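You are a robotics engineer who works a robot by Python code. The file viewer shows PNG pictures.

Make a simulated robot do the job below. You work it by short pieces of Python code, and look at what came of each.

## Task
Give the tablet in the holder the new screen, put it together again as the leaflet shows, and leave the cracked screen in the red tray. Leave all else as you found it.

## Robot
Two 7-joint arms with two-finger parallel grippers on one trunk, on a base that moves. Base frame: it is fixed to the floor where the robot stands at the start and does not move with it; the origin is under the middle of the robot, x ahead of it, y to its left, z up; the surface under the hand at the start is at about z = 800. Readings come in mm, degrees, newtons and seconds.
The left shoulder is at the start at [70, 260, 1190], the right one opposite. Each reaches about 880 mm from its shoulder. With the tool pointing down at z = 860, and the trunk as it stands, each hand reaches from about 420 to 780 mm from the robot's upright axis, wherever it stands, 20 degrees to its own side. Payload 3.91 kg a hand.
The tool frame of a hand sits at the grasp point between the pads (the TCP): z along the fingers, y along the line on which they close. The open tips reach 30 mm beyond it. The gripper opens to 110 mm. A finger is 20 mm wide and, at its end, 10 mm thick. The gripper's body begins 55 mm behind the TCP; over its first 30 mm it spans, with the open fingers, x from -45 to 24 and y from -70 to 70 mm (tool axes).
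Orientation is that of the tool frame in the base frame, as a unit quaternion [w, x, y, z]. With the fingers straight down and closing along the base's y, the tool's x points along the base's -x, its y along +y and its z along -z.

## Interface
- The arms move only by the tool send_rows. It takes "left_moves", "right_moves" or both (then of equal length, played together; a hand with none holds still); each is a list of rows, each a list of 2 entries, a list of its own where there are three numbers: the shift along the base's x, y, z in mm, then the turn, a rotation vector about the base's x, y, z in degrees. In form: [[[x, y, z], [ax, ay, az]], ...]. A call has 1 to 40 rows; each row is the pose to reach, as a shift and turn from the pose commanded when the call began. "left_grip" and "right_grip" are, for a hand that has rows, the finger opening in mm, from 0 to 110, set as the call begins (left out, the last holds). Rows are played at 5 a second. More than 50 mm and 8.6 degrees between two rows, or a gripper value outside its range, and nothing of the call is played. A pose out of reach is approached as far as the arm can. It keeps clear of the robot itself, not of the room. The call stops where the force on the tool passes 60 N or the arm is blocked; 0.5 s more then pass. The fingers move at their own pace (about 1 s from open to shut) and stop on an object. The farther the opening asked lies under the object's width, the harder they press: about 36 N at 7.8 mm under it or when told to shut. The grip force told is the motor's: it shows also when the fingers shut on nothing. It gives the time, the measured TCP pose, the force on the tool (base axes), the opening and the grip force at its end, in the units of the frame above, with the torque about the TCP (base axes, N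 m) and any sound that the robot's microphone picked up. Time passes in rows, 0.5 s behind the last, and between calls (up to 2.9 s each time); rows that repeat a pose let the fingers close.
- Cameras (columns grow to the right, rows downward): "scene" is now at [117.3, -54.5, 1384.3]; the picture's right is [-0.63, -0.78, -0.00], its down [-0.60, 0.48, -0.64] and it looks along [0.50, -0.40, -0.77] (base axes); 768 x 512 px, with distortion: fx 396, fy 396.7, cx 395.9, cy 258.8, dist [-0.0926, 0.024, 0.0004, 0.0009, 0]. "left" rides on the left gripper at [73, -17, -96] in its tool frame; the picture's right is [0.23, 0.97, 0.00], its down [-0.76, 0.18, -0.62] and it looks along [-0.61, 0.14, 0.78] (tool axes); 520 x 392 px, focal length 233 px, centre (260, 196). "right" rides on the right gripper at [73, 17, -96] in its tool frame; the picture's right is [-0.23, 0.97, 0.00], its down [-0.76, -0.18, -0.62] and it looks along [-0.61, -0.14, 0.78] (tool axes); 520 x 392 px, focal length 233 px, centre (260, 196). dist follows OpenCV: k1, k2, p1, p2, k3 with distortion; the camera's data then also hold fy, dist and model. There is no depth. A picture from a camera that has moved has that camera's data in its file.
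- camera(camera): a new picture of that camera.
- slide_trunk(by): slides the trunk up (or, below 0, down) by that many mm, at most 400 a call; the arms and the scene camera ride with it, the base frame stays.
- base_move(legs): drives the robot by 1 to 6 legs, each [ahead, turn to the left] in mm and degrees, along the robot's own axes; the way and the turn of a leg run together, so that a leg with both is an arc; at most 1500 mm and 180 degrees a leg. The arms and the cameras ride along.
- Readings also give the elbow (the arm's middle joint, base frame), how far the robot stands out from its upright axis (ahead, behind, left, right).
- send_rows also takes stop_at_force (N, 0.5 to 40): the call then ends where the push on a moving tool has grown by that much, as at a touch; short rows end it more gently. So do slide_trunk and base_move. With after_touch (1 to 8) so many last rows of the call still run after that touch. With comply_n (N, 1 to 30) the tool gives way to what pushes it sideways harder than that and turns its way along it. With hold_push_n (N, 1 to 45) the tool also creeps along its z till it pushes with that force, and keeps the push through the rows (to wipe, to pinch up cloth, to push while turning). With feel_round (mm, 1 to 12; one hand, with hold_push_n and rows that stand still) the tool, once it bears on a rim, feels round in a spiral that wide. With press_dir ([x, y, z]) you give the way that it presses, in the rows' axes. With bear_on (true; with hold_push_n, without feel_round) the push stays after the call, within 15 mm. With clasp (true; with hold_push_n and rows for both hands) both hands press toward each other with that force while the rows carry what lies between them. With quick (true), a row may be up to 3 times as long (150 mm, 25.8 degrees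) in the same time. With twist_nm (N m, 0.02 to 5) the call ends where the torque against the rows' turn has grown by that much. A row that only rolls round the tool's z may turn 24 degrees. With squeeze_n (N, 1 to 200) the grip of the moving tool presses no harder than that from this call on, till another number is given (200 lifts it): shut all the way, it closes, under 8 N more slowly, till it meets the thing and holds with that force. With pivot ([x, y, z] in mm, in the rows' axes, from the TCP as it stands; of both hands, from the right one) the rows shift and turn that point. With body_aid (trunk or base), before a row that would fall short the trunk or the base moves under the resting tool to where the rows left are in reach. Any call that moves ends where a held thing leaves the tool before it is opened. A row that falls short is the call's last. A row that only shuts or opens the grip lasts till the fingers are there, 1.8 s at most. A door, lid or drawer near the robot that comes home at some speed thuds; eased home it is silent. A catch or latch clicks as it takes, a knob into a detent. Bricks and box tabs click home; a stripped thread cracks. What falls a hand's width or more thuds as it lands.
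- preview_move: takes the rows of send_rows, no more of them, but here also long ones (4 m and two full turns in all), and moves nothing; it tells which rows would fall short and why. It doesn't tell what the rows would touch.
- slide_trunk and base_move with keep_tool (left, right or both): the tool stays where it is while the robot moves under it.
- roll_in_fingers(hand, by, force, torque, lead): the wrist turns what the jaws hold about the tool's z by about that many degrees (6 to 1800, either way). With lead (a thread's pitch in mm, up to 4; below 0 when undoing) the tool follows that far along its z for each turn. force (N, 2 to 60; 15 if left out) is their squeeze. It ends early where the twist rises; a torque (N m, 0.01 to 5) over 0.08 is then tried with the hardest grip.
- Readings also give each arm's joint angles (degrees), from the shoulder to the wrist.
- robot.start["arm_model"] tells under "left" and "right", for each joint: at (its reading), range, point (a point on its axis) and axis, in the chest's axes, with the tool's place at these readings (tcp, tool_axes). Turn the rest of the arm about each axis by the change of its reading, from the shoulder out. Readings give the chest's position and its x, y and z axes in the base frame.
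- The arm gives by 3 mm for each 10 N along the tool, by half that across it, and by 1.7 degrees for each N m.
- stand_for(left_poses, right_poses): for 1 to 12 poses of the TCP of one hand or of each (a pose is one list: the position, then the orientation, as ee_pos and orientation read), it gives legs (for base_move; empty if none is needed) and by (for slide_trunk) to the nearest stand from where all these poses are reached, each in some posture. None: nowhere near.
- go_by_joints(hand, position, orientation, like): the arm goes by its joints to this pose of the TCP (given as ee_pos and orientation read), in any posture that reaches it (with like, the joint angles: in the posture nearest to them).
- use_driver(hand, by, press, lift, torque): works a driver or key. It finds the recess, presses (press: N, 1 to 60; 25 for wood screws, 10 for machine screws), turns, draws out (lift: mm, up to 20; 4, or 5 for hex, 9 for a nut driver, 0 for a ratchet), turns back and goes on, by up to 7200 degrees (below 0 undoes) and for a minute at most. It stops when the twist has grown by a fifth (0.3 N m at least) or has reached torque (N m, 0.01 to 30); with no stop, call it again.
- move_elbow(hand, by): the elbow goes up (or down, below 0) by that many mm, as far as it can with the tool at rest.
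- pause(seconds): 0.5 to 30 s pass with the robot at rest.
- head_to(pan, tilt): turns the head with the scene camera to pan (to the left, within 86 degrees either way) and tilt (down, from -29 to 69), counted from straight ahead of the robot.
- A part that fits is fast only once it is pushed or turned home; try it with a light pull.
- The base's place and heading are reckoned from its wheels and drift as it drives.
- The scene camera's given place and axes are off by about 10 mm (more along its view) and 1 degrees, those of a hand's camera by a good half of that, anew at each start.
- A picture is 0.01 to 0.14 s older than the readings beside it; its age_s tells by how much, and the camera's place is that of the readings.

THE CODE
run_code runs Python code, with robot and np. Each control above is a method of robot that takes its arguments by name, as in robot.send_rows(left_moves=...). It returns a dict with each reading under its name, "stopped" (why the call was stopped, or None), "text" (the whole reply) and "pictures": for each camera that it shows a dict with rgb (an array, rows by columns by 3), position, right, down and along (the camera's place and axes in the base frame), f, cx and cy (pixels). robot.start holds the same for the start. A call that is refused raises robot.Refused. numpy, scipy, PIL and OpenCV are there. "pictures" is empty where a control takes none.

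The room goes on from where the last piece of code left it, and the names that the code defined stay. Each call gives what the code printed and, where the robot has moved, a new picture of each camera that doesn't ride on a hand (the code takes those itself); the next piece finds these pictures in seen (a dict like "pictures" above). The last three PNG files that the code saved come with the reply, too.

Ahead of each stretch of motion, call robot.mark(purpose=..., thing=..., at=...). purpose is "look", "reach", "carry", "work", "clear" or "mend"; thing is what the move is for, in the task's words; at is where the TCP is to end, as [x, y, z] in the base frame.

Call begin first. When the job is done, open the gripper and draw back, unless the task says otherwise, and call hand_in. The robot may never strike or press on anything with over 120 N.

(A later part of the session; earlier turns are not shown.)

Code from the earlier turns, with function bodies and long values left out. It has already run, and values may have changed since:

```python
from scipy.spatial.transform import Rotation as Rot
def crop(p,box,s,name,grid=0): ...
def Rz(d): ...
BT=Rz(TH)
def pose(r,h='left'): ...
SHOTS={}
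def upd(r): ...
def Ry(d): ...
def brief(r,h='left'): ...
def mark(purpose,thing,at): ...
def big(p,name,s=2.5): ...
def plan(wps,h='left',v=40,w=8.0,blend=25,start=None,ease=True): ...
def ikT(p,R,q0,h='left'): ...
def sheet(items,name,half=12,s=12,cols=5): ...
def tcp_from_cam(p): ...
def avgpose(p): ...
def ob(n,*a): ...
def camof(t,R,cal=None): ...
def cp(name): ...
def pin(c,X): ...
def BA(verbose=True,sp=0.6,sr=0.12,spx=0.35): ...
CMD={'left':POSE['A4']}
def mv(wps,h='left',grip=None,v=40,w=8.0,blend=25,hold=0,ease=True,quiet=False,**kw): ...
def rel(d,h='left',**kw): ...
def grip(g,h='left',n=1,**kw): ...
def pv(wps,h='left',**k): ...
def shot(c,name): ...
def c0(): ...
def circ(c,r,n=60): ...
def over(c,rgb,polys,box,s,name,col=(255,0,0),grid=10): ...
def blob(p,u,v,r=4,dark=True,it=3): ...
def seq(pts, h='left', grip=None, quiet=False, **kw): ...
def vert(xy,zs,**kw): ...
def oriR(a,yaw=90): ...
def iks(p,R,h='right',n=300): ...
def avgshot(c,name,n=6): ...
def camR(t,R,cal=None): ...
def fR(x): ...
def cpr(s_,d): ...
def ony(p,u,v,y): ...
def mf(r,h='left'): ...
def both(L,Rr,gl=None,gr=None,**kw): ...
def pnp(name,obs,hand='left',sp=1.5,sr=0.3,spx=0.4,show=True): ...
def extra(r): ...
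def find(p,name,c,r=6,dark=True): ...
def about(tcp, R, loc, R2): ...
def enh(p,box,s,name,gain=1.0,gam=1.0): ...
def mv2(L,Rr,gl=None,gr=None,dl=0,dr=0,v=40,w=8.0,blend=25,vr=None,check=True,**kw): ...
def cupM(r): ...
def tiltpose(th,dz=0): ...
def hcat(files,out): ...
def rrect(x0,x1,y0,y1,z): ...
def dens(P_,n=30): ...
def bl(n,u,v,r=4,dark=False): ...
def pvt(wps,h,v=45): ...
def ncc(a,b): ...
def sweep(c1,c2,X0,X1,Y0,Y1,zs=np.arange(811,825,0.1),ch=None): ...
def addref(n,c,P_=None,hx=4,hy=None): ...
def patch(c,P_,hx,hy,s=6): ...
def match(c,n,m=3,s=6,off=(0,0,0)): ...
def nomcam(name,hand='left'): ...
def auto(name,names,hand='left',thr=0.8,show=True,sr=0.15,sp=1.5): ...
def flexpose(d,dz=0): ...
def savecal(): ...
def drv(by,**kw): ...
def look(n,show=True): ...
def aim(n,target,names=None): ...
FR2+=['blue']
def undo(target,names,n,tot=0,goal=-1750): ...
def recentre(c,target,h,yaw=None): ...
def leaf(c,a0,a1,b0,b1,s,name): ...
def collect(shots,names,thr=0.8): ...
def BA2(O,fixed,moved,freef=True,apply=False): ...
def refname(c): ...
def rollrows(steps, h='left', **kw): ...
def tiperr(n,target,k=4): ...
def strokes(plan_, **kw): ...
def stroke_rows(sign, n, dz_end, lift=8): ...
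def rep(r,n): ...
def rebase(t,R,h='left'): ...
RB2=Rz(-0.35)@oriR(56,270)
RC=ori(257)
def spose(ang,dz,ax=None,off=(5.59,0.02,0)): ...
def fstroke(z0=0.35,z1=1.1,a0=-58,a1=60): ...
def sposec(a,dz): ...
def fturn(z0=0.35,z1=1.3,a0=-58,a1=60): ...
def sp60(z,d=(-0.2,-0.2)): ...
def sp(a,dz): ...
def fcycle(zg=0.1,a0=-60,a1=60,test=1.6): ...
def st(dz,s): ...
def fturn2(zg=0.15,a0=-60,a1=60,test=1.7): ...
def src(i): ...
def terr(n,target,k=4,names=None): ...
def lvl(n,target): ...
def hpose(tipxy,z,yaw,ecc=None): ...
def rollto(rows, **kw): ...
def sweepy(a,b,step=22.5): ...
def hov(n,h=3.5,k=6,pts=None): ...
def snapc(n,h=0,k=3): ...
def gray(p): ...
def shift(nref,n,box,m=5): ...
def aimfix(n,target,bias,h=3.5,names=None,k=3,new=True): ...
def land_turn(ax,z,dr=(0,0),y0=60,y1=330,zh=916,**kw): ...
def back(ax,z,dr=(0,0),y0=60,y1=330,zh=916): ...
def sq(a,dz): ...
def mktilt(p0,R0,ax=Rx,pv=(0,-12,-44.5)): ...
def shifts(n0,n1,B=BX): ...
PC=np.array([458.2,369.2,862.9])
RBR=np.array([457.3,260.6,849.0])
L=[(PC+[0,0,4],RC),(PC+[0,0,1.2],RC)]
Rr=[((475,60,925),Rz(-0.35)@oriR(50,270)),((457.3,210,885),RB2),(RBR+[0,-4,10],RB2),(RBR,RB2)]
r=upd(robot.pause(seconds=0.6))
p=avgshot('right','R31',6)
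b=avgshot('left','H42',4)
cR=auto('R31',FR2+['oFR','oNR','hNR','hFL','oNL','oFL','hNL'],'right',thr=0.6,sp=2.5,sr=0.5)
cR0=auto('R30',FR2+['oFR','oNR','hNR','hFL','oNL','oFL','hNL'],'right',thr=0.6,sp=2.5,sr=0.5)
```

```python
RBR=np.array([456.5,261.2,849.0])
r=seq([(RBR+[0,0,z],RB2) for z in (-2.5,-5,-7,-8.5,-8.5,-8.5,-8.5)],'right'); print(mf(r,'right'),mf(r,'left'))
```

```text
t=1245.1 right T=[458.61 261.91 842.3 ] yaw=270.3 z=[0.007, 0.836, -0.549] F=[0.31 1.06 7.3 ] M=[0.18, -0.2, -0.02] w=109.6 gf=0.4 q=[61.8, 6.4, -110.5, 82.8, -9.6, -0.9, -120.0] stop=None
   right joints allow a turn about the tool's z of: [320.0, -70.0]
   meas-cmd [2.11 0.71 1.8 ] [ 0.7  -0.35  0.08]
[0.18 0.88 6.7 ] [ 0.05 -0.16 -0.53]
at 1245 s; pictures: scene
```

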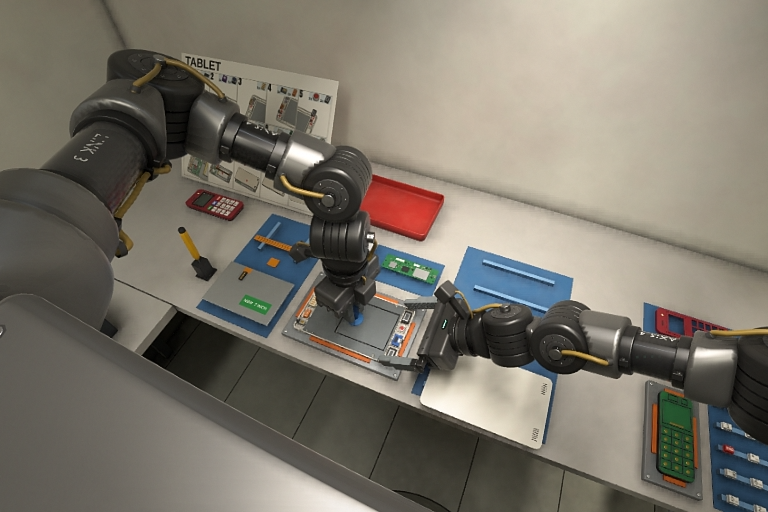

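```python
RB3=Ry(-0.3)@RB2
r=seq([(RBR+[0,0,z],RB3) for z in (-10,-11.8,-11.8,-11.8)],'right',quiet=True); print(mf(r,'right'),BT.T@np.array(r['right_ft_torque']))
p=avgshot('right','R32',6)
mark('mend','mid-plate',PC+[0,0,6])
for zz in ((2.2,3.0,3.6),(4.4,5.2)):
    r=seq([(PC+[0,0,z],RC) for z in list(zz)+[zz[-1]]*3],quiet=True); print(zz[-1],'L',mf(r),cupM(r),'R',mf(r,'right'),r.get('heard'))
b=avgshot('left','H43',5); shifts('H40','H43')
p=avgshot('right','R33',6)
enh(SHOTS['R32'],(160,0,370,220),4,'t1.png',1.2,0.8); enh(p,(160,0,370,220),4,'t2.png',1.2,0.8); hcat(['t1.png','t2.png'],'a.png')
```

```text
[-0.28  0.18 12.1 ] [ 0.21 -0.13  0.01]
3.6 L [ 1.54 -0.21 -4.64] [0.02 0.02 0.02] R [-0.78 -0.83 13.63] None
5.2 L [ 1.2   0.58 -1.9 ] [-0.01  0.05 -0.05] R [-0.36 -0.57 13.46] None
H43 camTCP-cmd [ 0.94 -2.26 -0.53] [ 0.18 -0.11  0.15]
  plate rim      [0. 0.] 0.99
  NL hole        [ 0.7 -0.3] 0.73
  pin N          [1.2 3.8] 0.58
  pin F          [-1.7 -1.2] 0.88
  FL             [-1.3 -1.5] 0.88
  connector      [-0.5 -2.2] 0.99
  stop N         [ 1.8 -0.3] 0.94
  stop F         [-1.2 -1.2] 0.98
  NR             [-6.  -3.3] 0.23
  FR             [ 0.  -3.8] 0.85
at 1248 s; pictures: scene, a.png
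```

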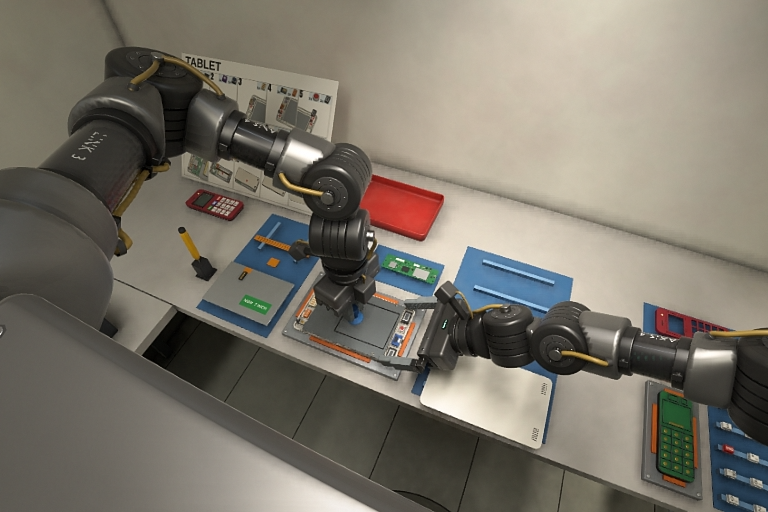

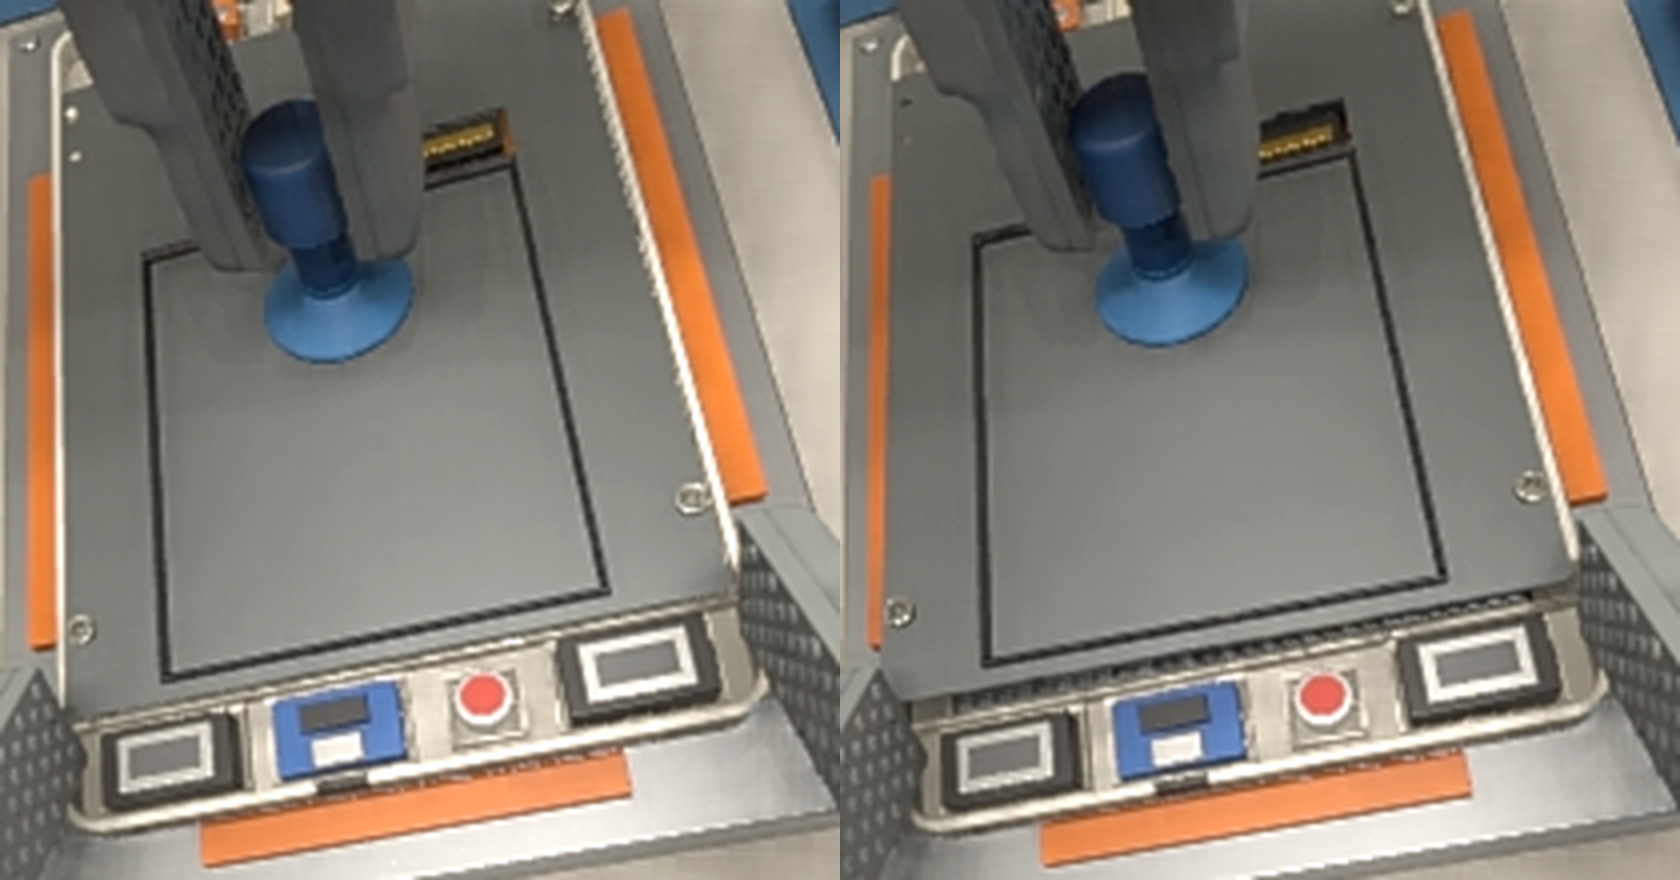

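```python
crop(SHOTS['H40'],(120,0,420,240),3,'t1.png',10); crop(SHOTS['H43'],(120,0,420,240),3,'t2.png',10); hcat(['t1.png','t2.png'],'a.png')
fs=[]
for n in ('H40','H43'):
    for k,box in enumerate(((185,198,209,222),(311,198,335,222),(348,38,374,64))):
        enh(SHOTS[n],box,12,'%s_%d.png'%(n,k),1,1.2); fs.append('%s_%d.png'%(n,k))
hcat(fs,'b.png')
```

```text
at 1248 s; pictures: a.png, b.png
```

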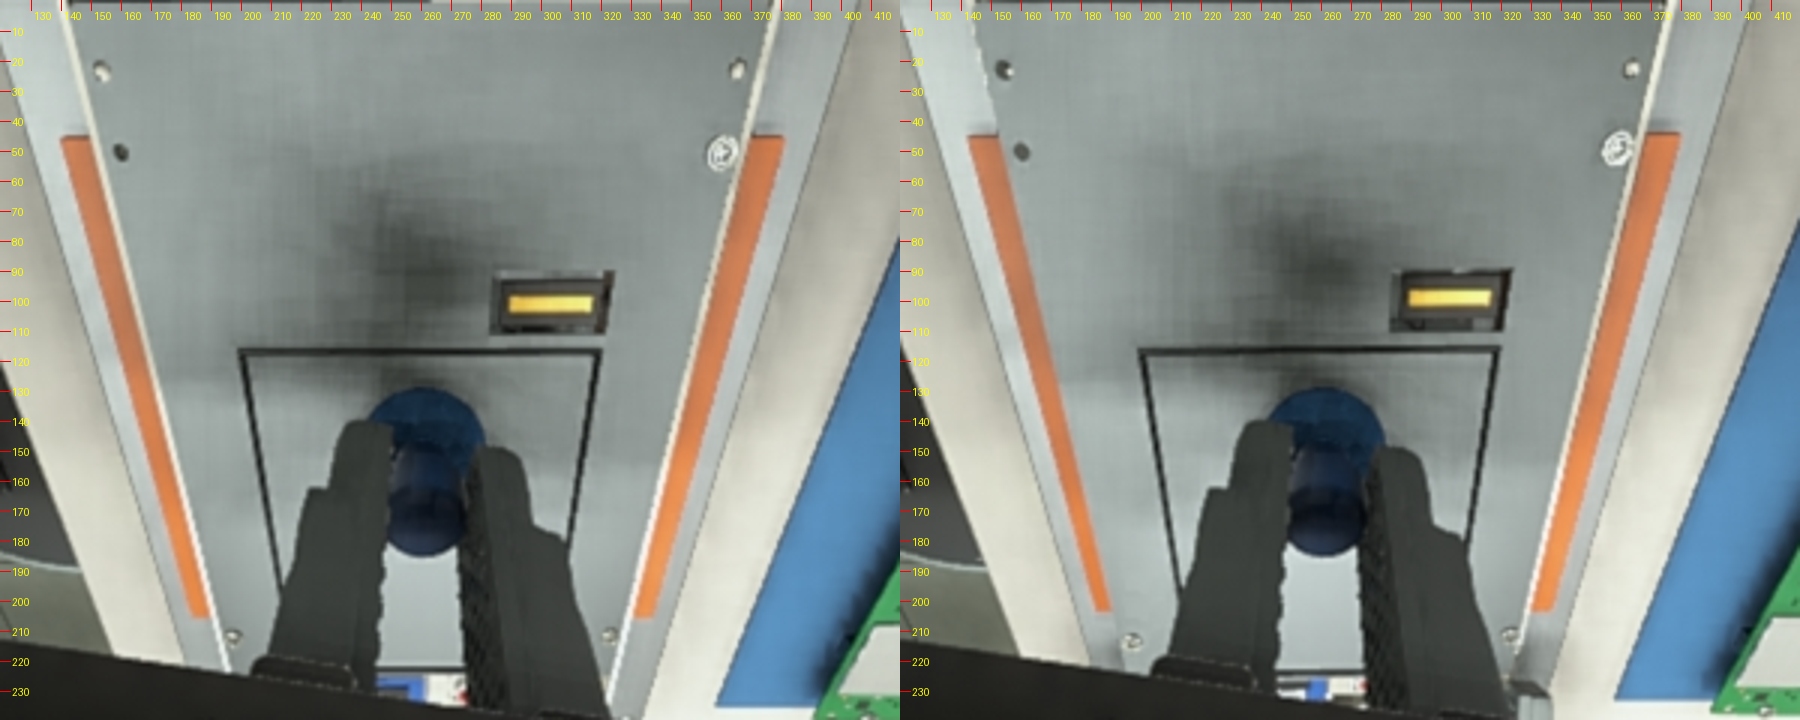

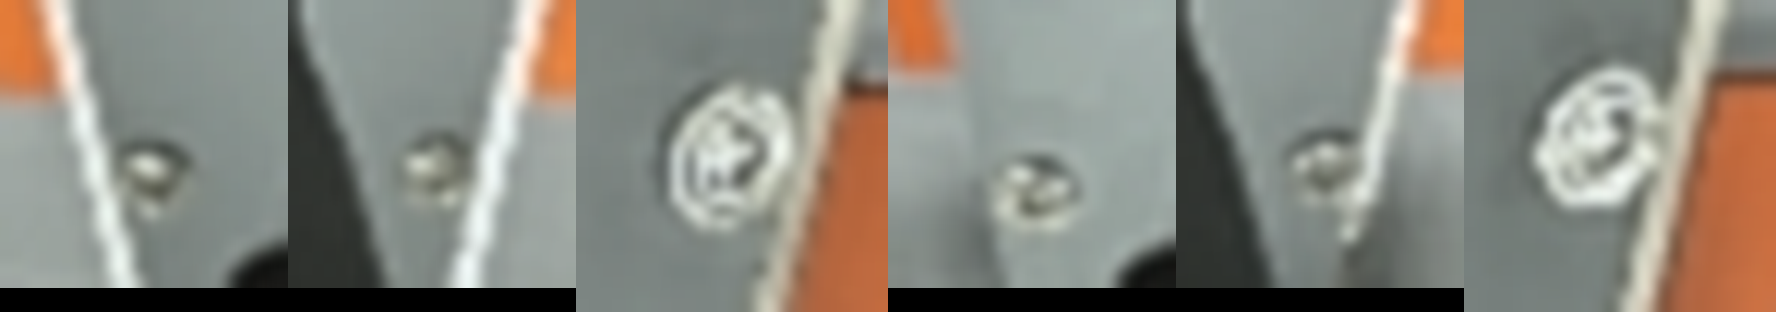

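```python
r=seq([(RBR+[0,0,z],RB3) for z in (-13.3,-14.8,-14.8)],'right',quiet=True); print(mf(r,'right'),BT.T@np.array(r['right_ft_torque']))
def meanM(n=4):
    return None
for zz in (6.2,7.2,8.2):
    r=seq([(PC+[0,0,zz],RC)]*4,quiet=True); F=mf(r); M=cupM(r); print(zz,'L',F,M,'R',mf(r,'right'),r.get('heard'))
    if F[2]>-0.9 or np.hypot(*M[:2])>0.16: break
b=avgshot('left','H44',5); shifts('H43','H44')
crop(SHOTS['H43'],(120,0,420,240),3,'t1.png',10); crop(SHOTS['H44'],(120,0,420,240),3,'t2.png',10); hcat(['t1.png','t2.png'],'a.png')
p=avgshot('right','R34',6)
enh(SHOTS['R33'],(160,0,370,220),4,'t1.png',1.2,0.8); enh(p,(160,0,370,220),4,'t2.png',1.2,0.8); hcat(['t1.png','t2.png'],'b.png')
```

```text
None [ 0.31 -0.13  0.06]
6.2 L [ 2.6   1.57 -1.73] [ 0.01  0.03 -0.07] R [-1.11 -1.71 18.06] None
7.2 L [ 2.97  1.54 -2.27] [-0.06  0.01 -0.11] R [-0.67 -1.48 17.98] None
8.2 L [ 2.52  2.66 -3.35] [-0.08  0.1  -0.09] R [-1.08 -1.96 18.21] None
H44 camTCP-cmd [ 1.12 -1.46 -2.21] [ 0.32 -0.01 -0.14]
  plate rim      [ 0.  -0.5] 0.97
  NL hole        [ 0.5 -0.7] 0.94
  pin N          [ 0.7 -0.5] 0.82
  pin F          [-0.7 -0.3] 0.96
  FL             [-0.8  0.2] 0.94
  connector      [-0.2 -0.3] 0.99
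  stop N         [1.8 0.5] 0.98
  stop F         [-1.  0.] 0.99
  NR             [-0.5  0.8] 0.78
  FR             [-0.3  0. ] 0.9
at 1252 s; pictures: scene, a.png, b.png
```

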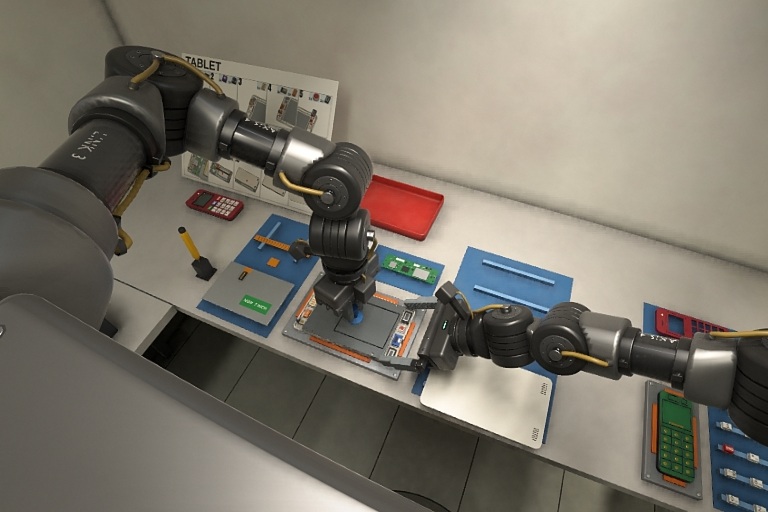

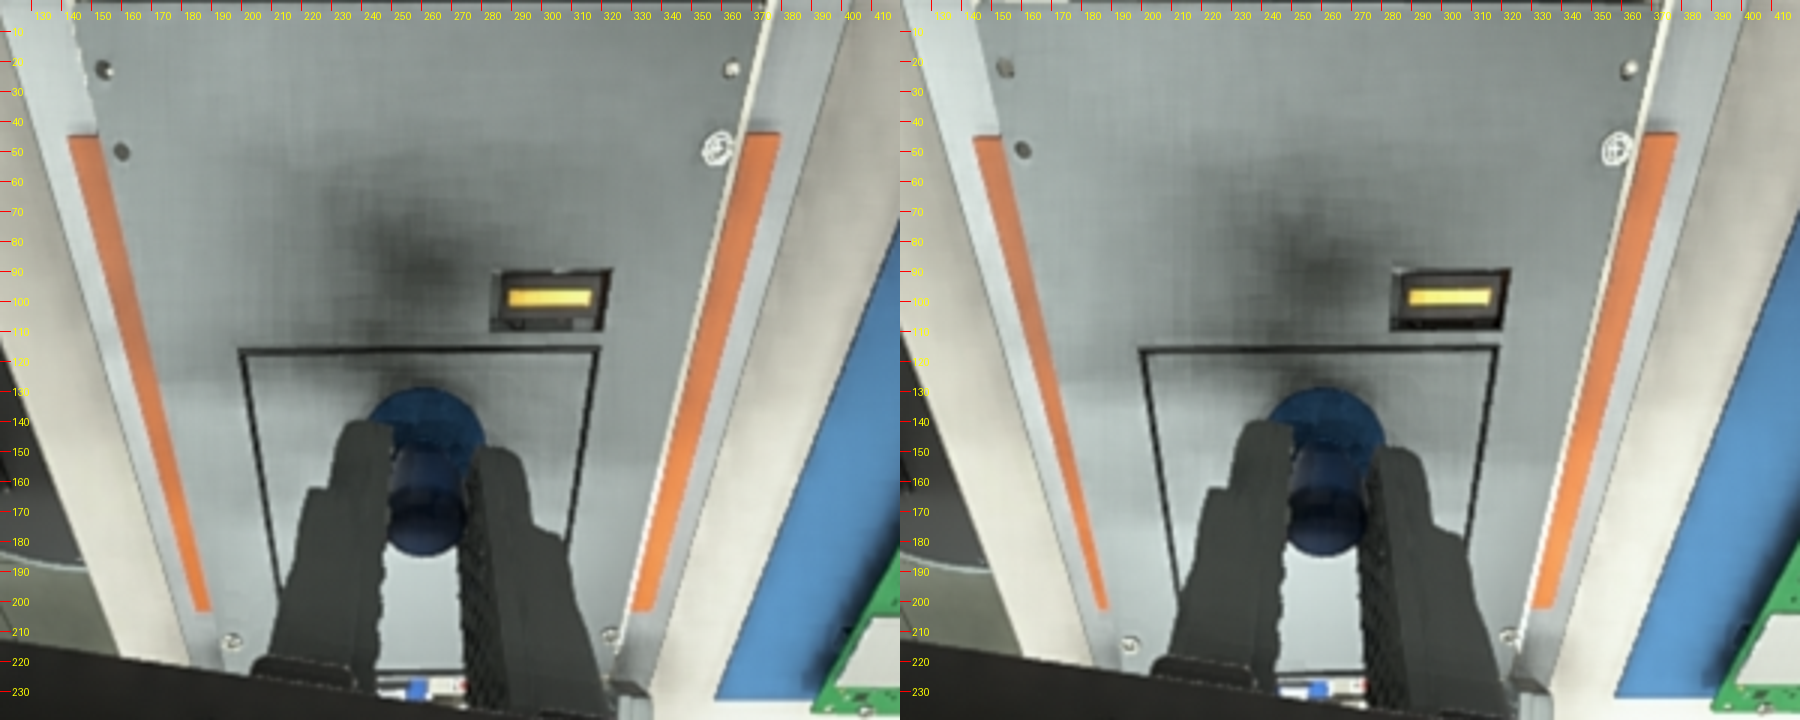

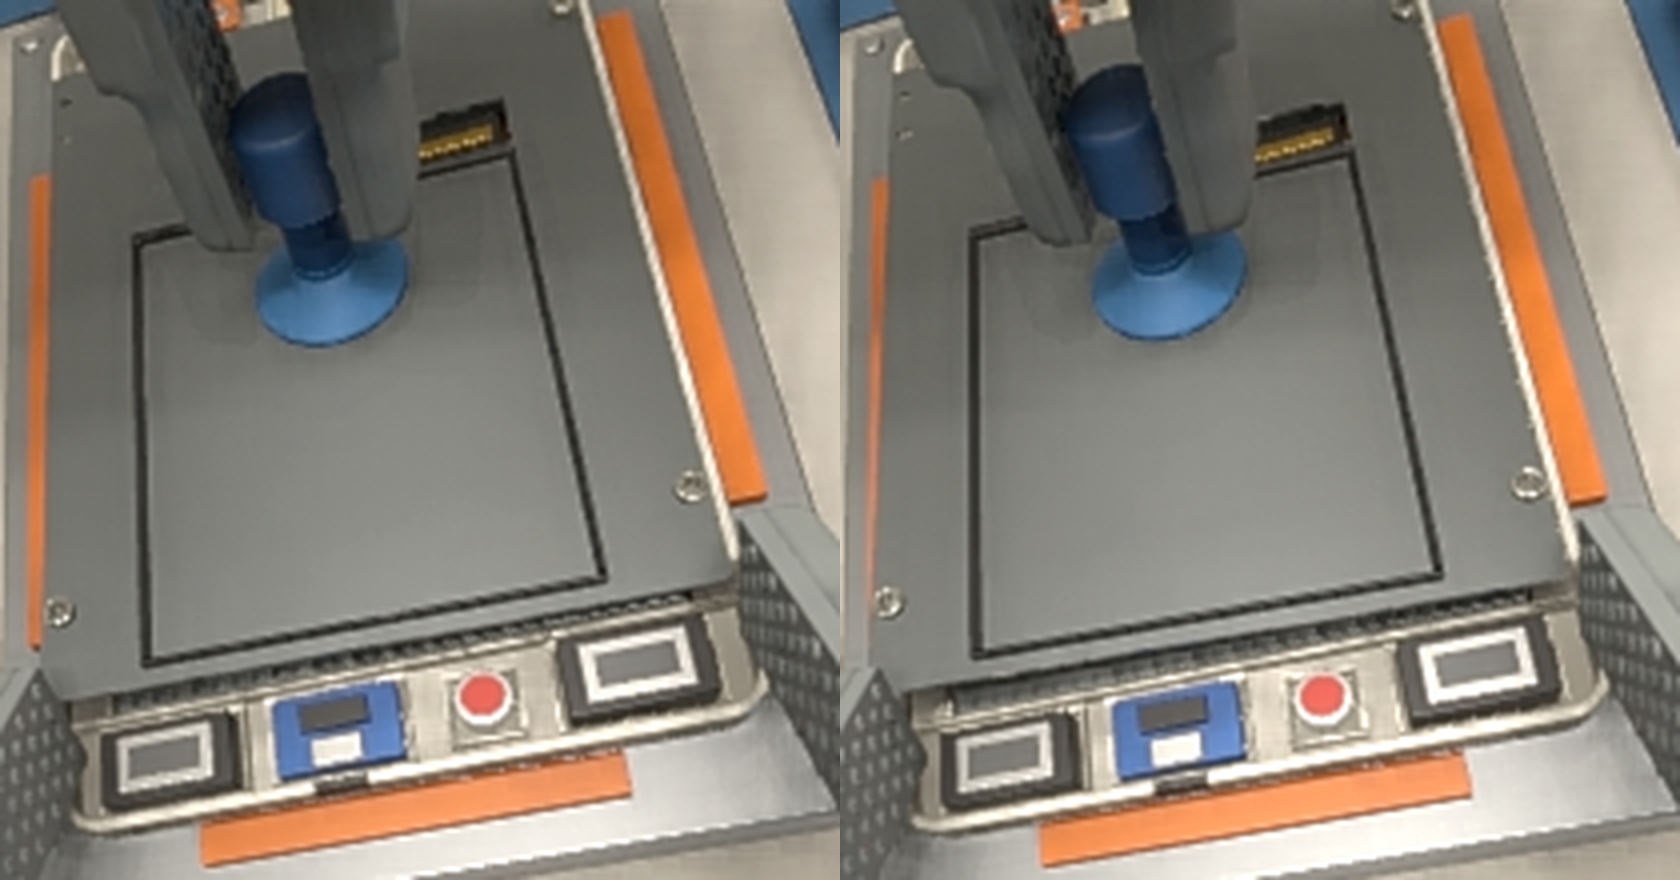

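```python
r=seq([(PC+[0.7,0.7,8.2],RC)]+[(PC+[1.3,1.3,8.2],RC)]*4,quiet=True); F=mf(r); M=cupM(r); print('L',F,M,'R',mf(r,'right'),r.get('heard'))
b=avgshot('left','H45',5); shifts('H44','H45')
crop(SHOTS['H44'],(120,0,420,240),3,'t1.png',10); crop(SHOTS['H45'],(120,0,420,240),3,'t2.png',10); hcat(['t1.png','t2.png'],'a.png')
```

```text
L [-0.09  0.11 -3.91] [-0.03 -0.02 -0.04] R [-0.37 -1.31 17.69] None
H45 camTCP-cmd [-0.96 -1.43 -1.07] [ 0.05  0.15 -0.02]
  plate rim      [0.  0.3] 0.98
  NL hole        [-0.2  0.3] 0.95
  pin N          [-0.2  0.2] 0.98
  pin F          [-1.3  2.3] 0.95
  FL             [-0.8  1.3] 0.95
  connector      [-0.8  1. ] 0.99
  stop N         [-0.2  1. ] 0.99
  stop F         [-1.3  1.3] 0.94
  NR             [0.2 0. ] 0.91
  FR             [-0.5  0. ] 0.82
at 1253 s; pictures: scene, a.png
```

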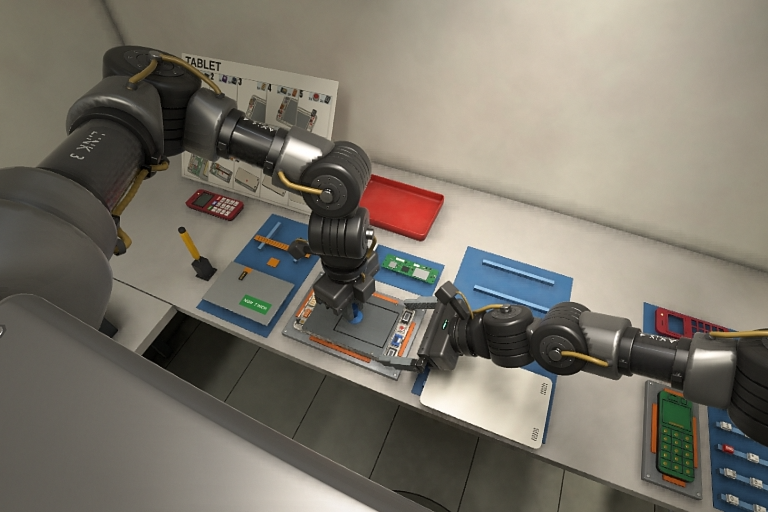

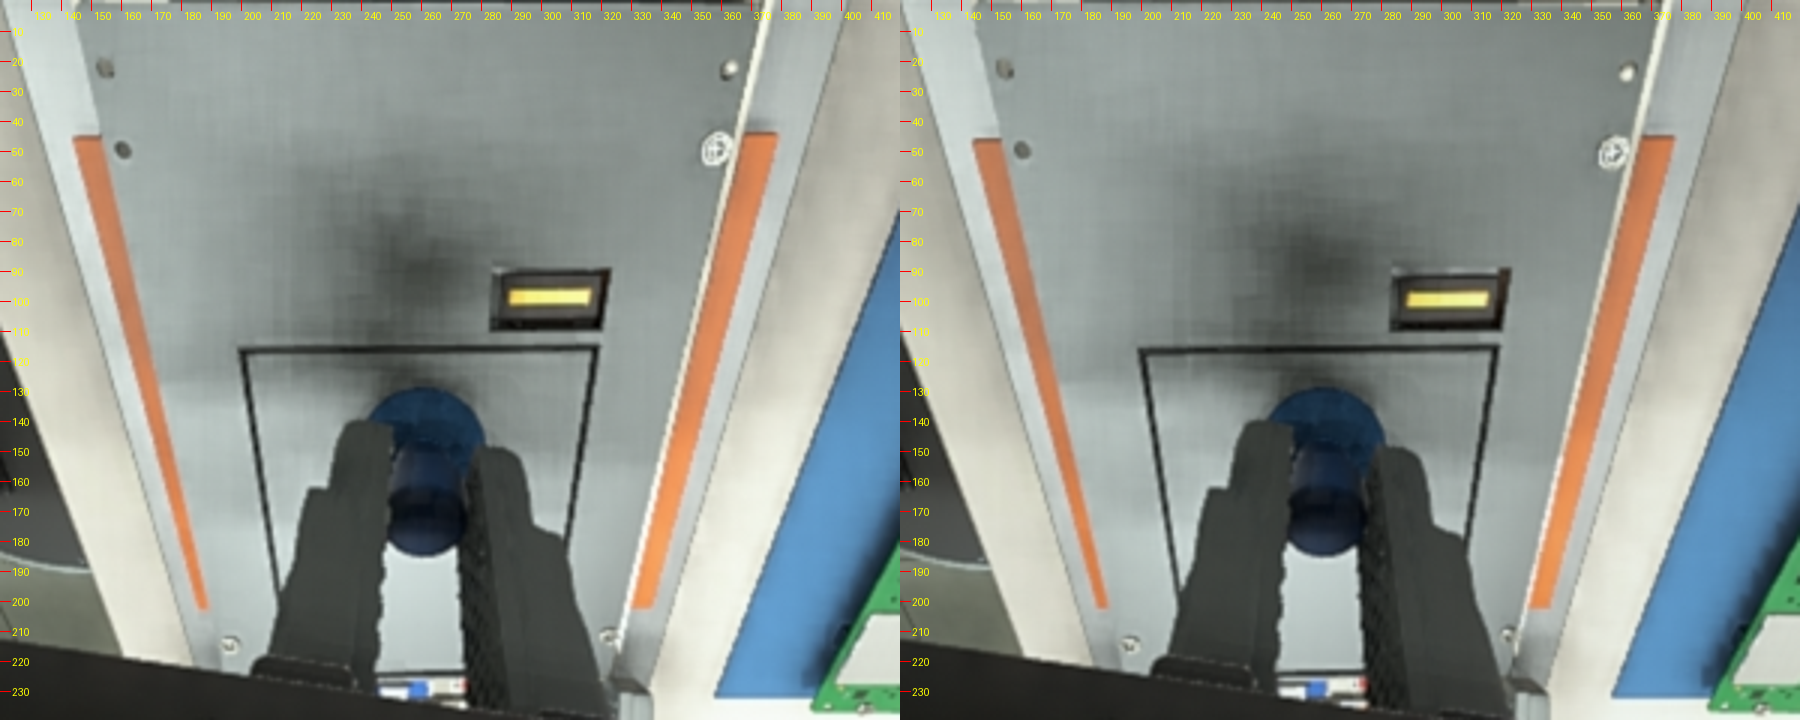

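```python
r=seq([(RBR+[0,-0.5,z],RB3) for z in (-16.3,-17.8,-17.8,-17.8)],'right',quiet=True); print(mf(r,'right'),mf(r,'left'))
PC2=PC+[1.3,1.3,0]
for zz in (9.0,9.8,10.6):
    r=seq([(PC2+[0,0,zz],RC)]*4,quiet=True); F=mf(r); M=cupM(r); print(zz,'L',F,M,'R',mf(r,'right'),r.get('heard'))
    if F[2]>-2.5 or np.hypot(*M[:2])>0.14 or F[2]<-7: break
b=avgshot('left','H46',5); shifts('H45','H46')
crop(SHOTS['H45'],(120,0,420,240),3,'t1.png',10); crop(SHOTS['H46'],(120,0,420,240),3,'t2.png',10); hcat(['t1.png','t2.png'],'a.png')
p=avgshot('right','R35',6)
enh(SHOTS['R34'],(160,0,370,220),4,'t1.png',1.2,0.8); enh(p,(160,0,370,220),4,'t2.png',1.2,0.8); hcat(['t1.png','t2.png'],'b.png')
```

```text
[-0.74 -2.58 23.04] [ 0.7   0.25 -4.69]
9.0 L [ 0.76  0.54 -5.53] [-0.03  0.01 -0.06] R [-1.02 -2.62 23.06] None
9.8 L [ 0.77 -0.05 -5.78] [-0.06  0.07 -0.05] R [-1.19 -2.72 23.68] None
10.6 L [ 0.67  0.17 -6.07] [-0.11  0.09 -0.06] R [-0.73 -2.72 24.06] None
H46 camTCP-cmd [-0.57 -2.32 -2.02] [0.17 0.11 0.  ]
  plate rim      [-0.2  0.2] 0.99
  NL hole        [-0.5  0.2] 0.93
  pin N          [-1.  -0.2] 0.96
  pin F          [ 1.2 -0.2] 0.99
  FL             [1.  0.2] 0.93
  connector      [0.2 0.3] 0.99
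  stop N         [ 1.2 -0.2] 0.98
  stop F         [-1.7 -0.3] 0.92
  NR             [ 0. -1.] 0.74
  FR             [-0.3 -0.7] 0.77
at 1257 s; pictures: scene, a.png, b.png
```

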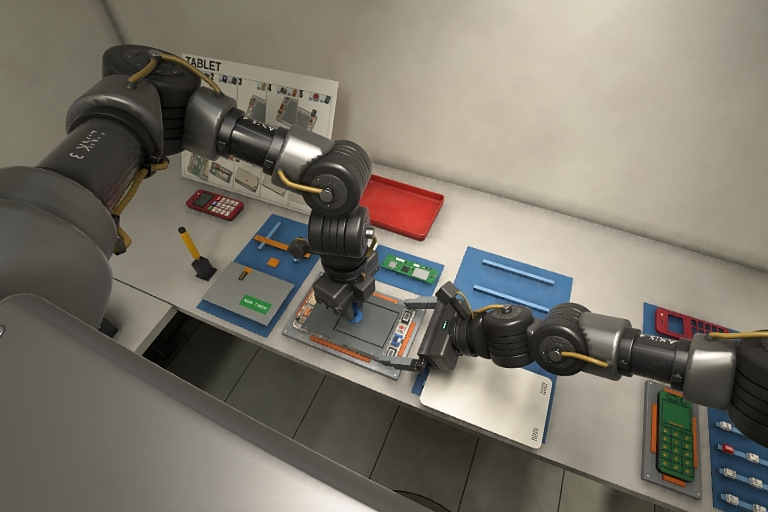

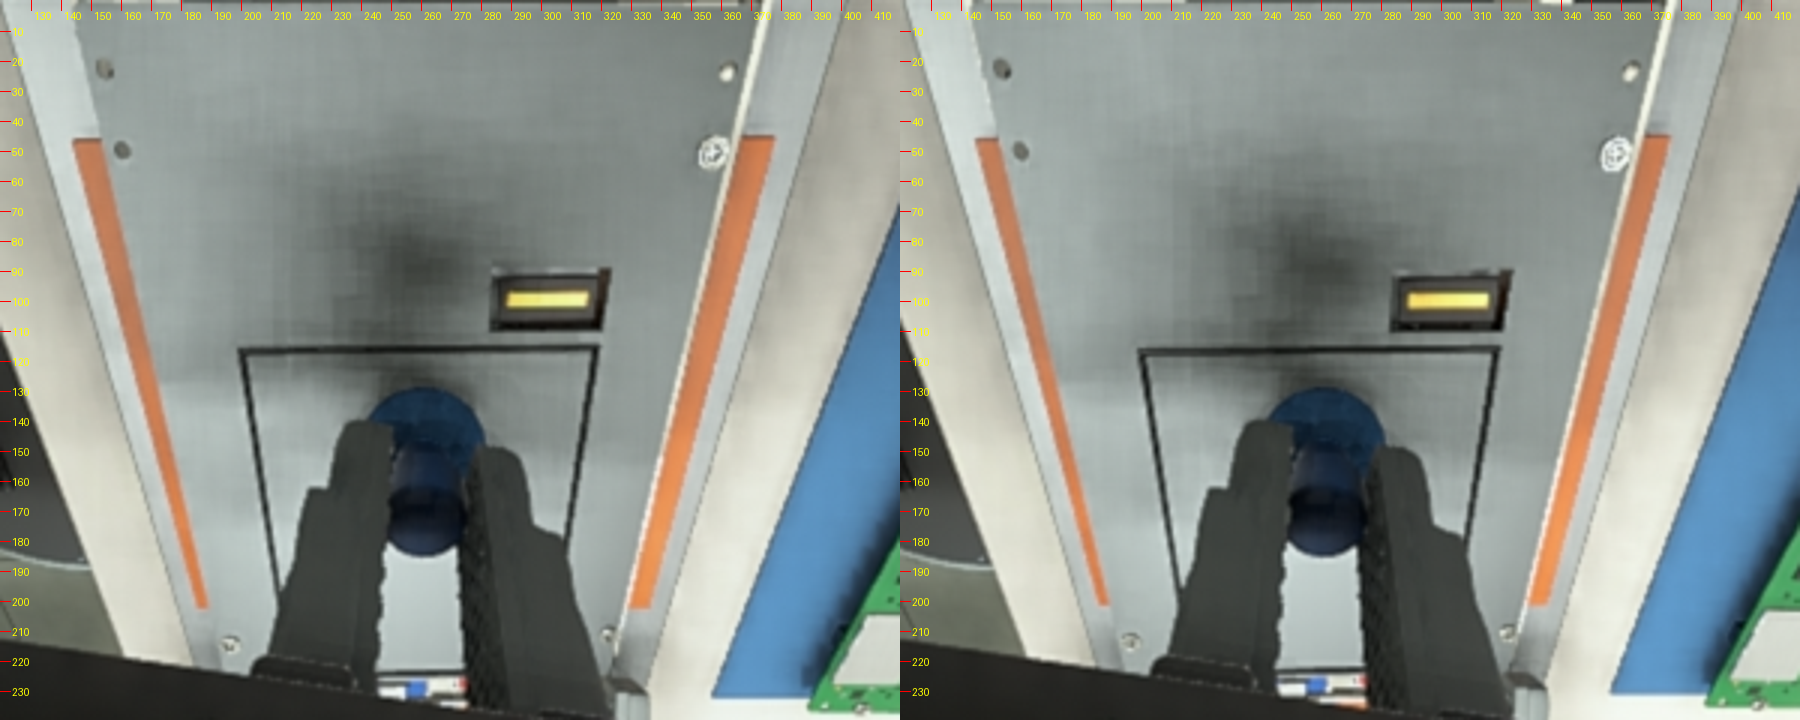

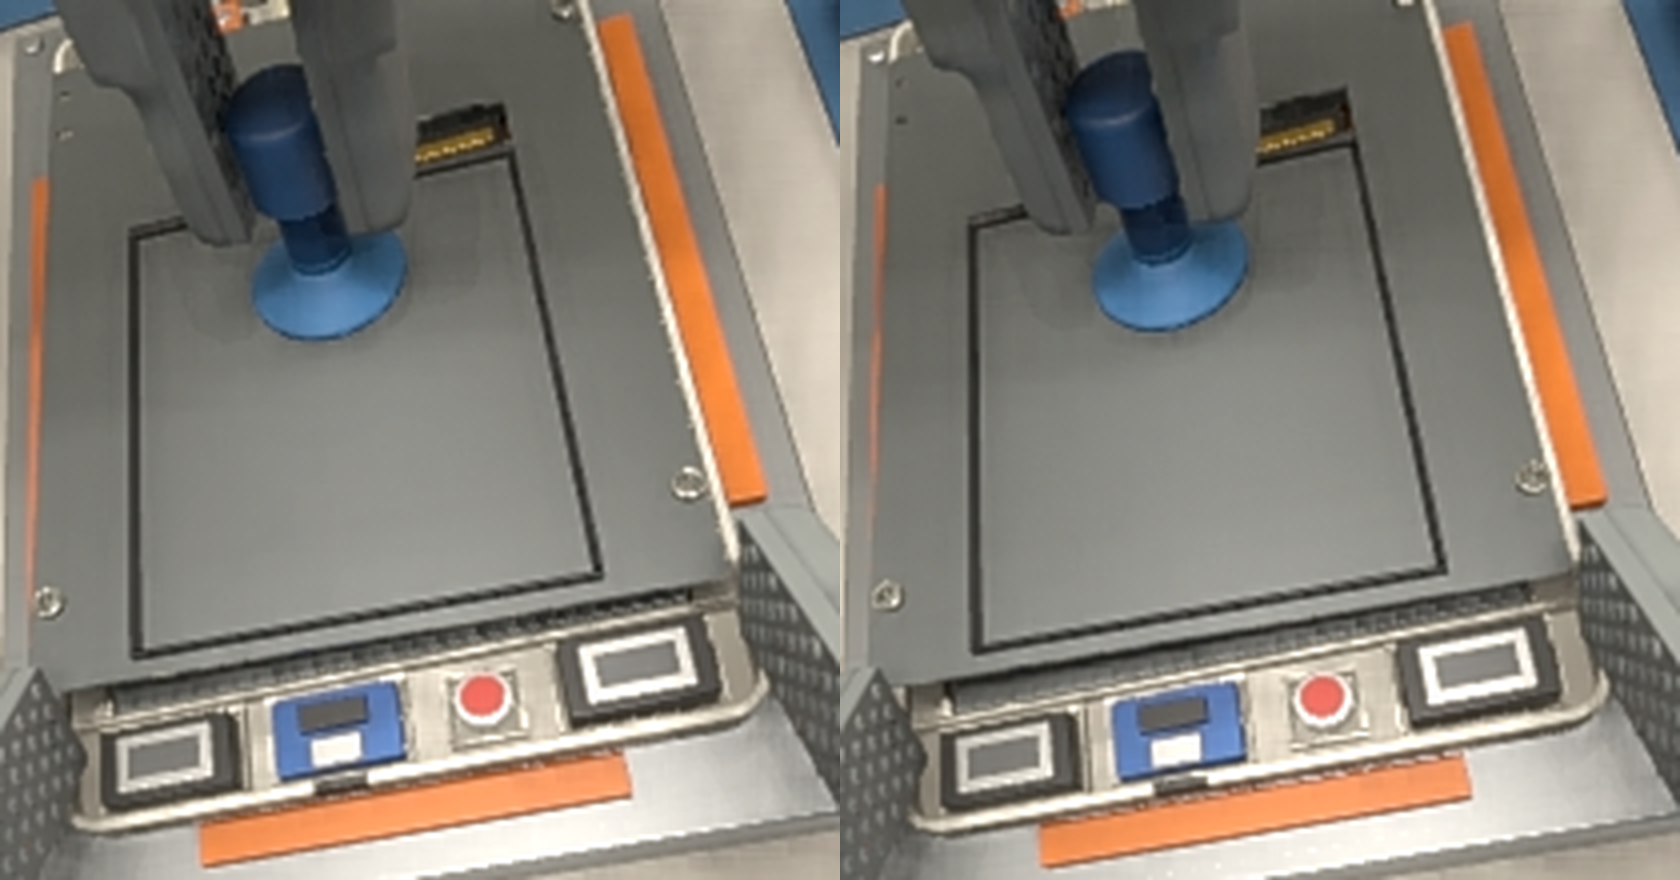

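```python
mark('mend','mid-plate',PC+[0,0,0.5])
Ls=[(PC+np.array(d),RC) for d in ((1.3,1.3,9.6),(1.3,1.3,8.4),(1.1,1.1,7.2),(0.8,0.7,6.2),(0.6,0.4,5.3),(0.5,0.2,4.5),(0.5,0.2,3.8),(0.5,0.2,3.2),(0.5,0.2,3.2),(0.5,0.2,3.2),(0.5,0.2,3.2))]
Rs=[(RBR+[0,0,z],RB3) for z in (-17.3,-16.3,-15,-13.5,-12.5,-11.8,-11.8,-11.8,-11.8,-11.8,-11.8)]
def seq2(Ls,Rs,gl=None,gr=None,**kw):
    a={}
    for h,pts,g in (('left',Ls,gl),('right',Rs,gr)):
        p0,R0_=CMD[h]; a[h+'_moves']=[[[float(x) for x in BT@(np.array(p,float)-p0)],[float(x) for x in BT@np.degrees(Rot.from_matrix(R@R0_.T).as_rotvec())]] for p,R in pts]
        if g is not None: a[h+'_grip']=g
    r=upd(robot.send_rows(**a,**kw))
    for h,pts in (('left',Ls),('right',Rs)):
        CMD[h]=pose(r,h) if r['stopped'] else (np.array(pts[-1][0],float),pts[-1][1])
    if r['stopped']: print('STOP',r['stopped'])
    return r
r=seq2(Ls,Rs); print('L',mf(r),cupM(r),'R',mf(r,'right'),r.get('heard'))
b=avgshot('left','H47',5); shifts('H40','H47')
crop(SHOTS['H40'],(120,0,420,240),3,'t1.png',10); crop(SHOTS['H47'],(120,0,420,240),3,'t2.png',10); hcat(['t1.png','t2.png'],'a.png')
p=avgshot('right','R36',6)
enh(SHOTS['R32'],(160,0,370,220),4,'t1.png',1.2,0.8); enh(p,(160,0,370,220),4,'t2.png',1.2,0.8); hcat(['t1.png','t2.png'],'b.png')
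```

```text
L [ 1.51  0.88 -0.11] [-0.    0.02  0.02] R [-0.33 -0.83 13.79] None
H47 camTCP-cmd [-0.64 -1.89 -0.18] [ 0.29 -0.09 -0.01]
  plate rim      [0. 0.] 1.0
  NL hole        [ 0.3 -0.7] 0.92
  pin N          [0.7 0.2] 0.73
  pin F          [ 0.8 -1. ] 0.92
  FL             [ 0.7 -0.7] 0.92
  connector      [ 0.5 -0.8] 0.99
  stop N         [ 1.3 -0.2] 0.97
  stop F         [-0.3 -0.7] 0.98
  NR             [-2.3 -3.3] 0.39
  FR             [ 1.  -4.5] 0.87
at 1259 s; pictures: scene, a.png, b.png
```

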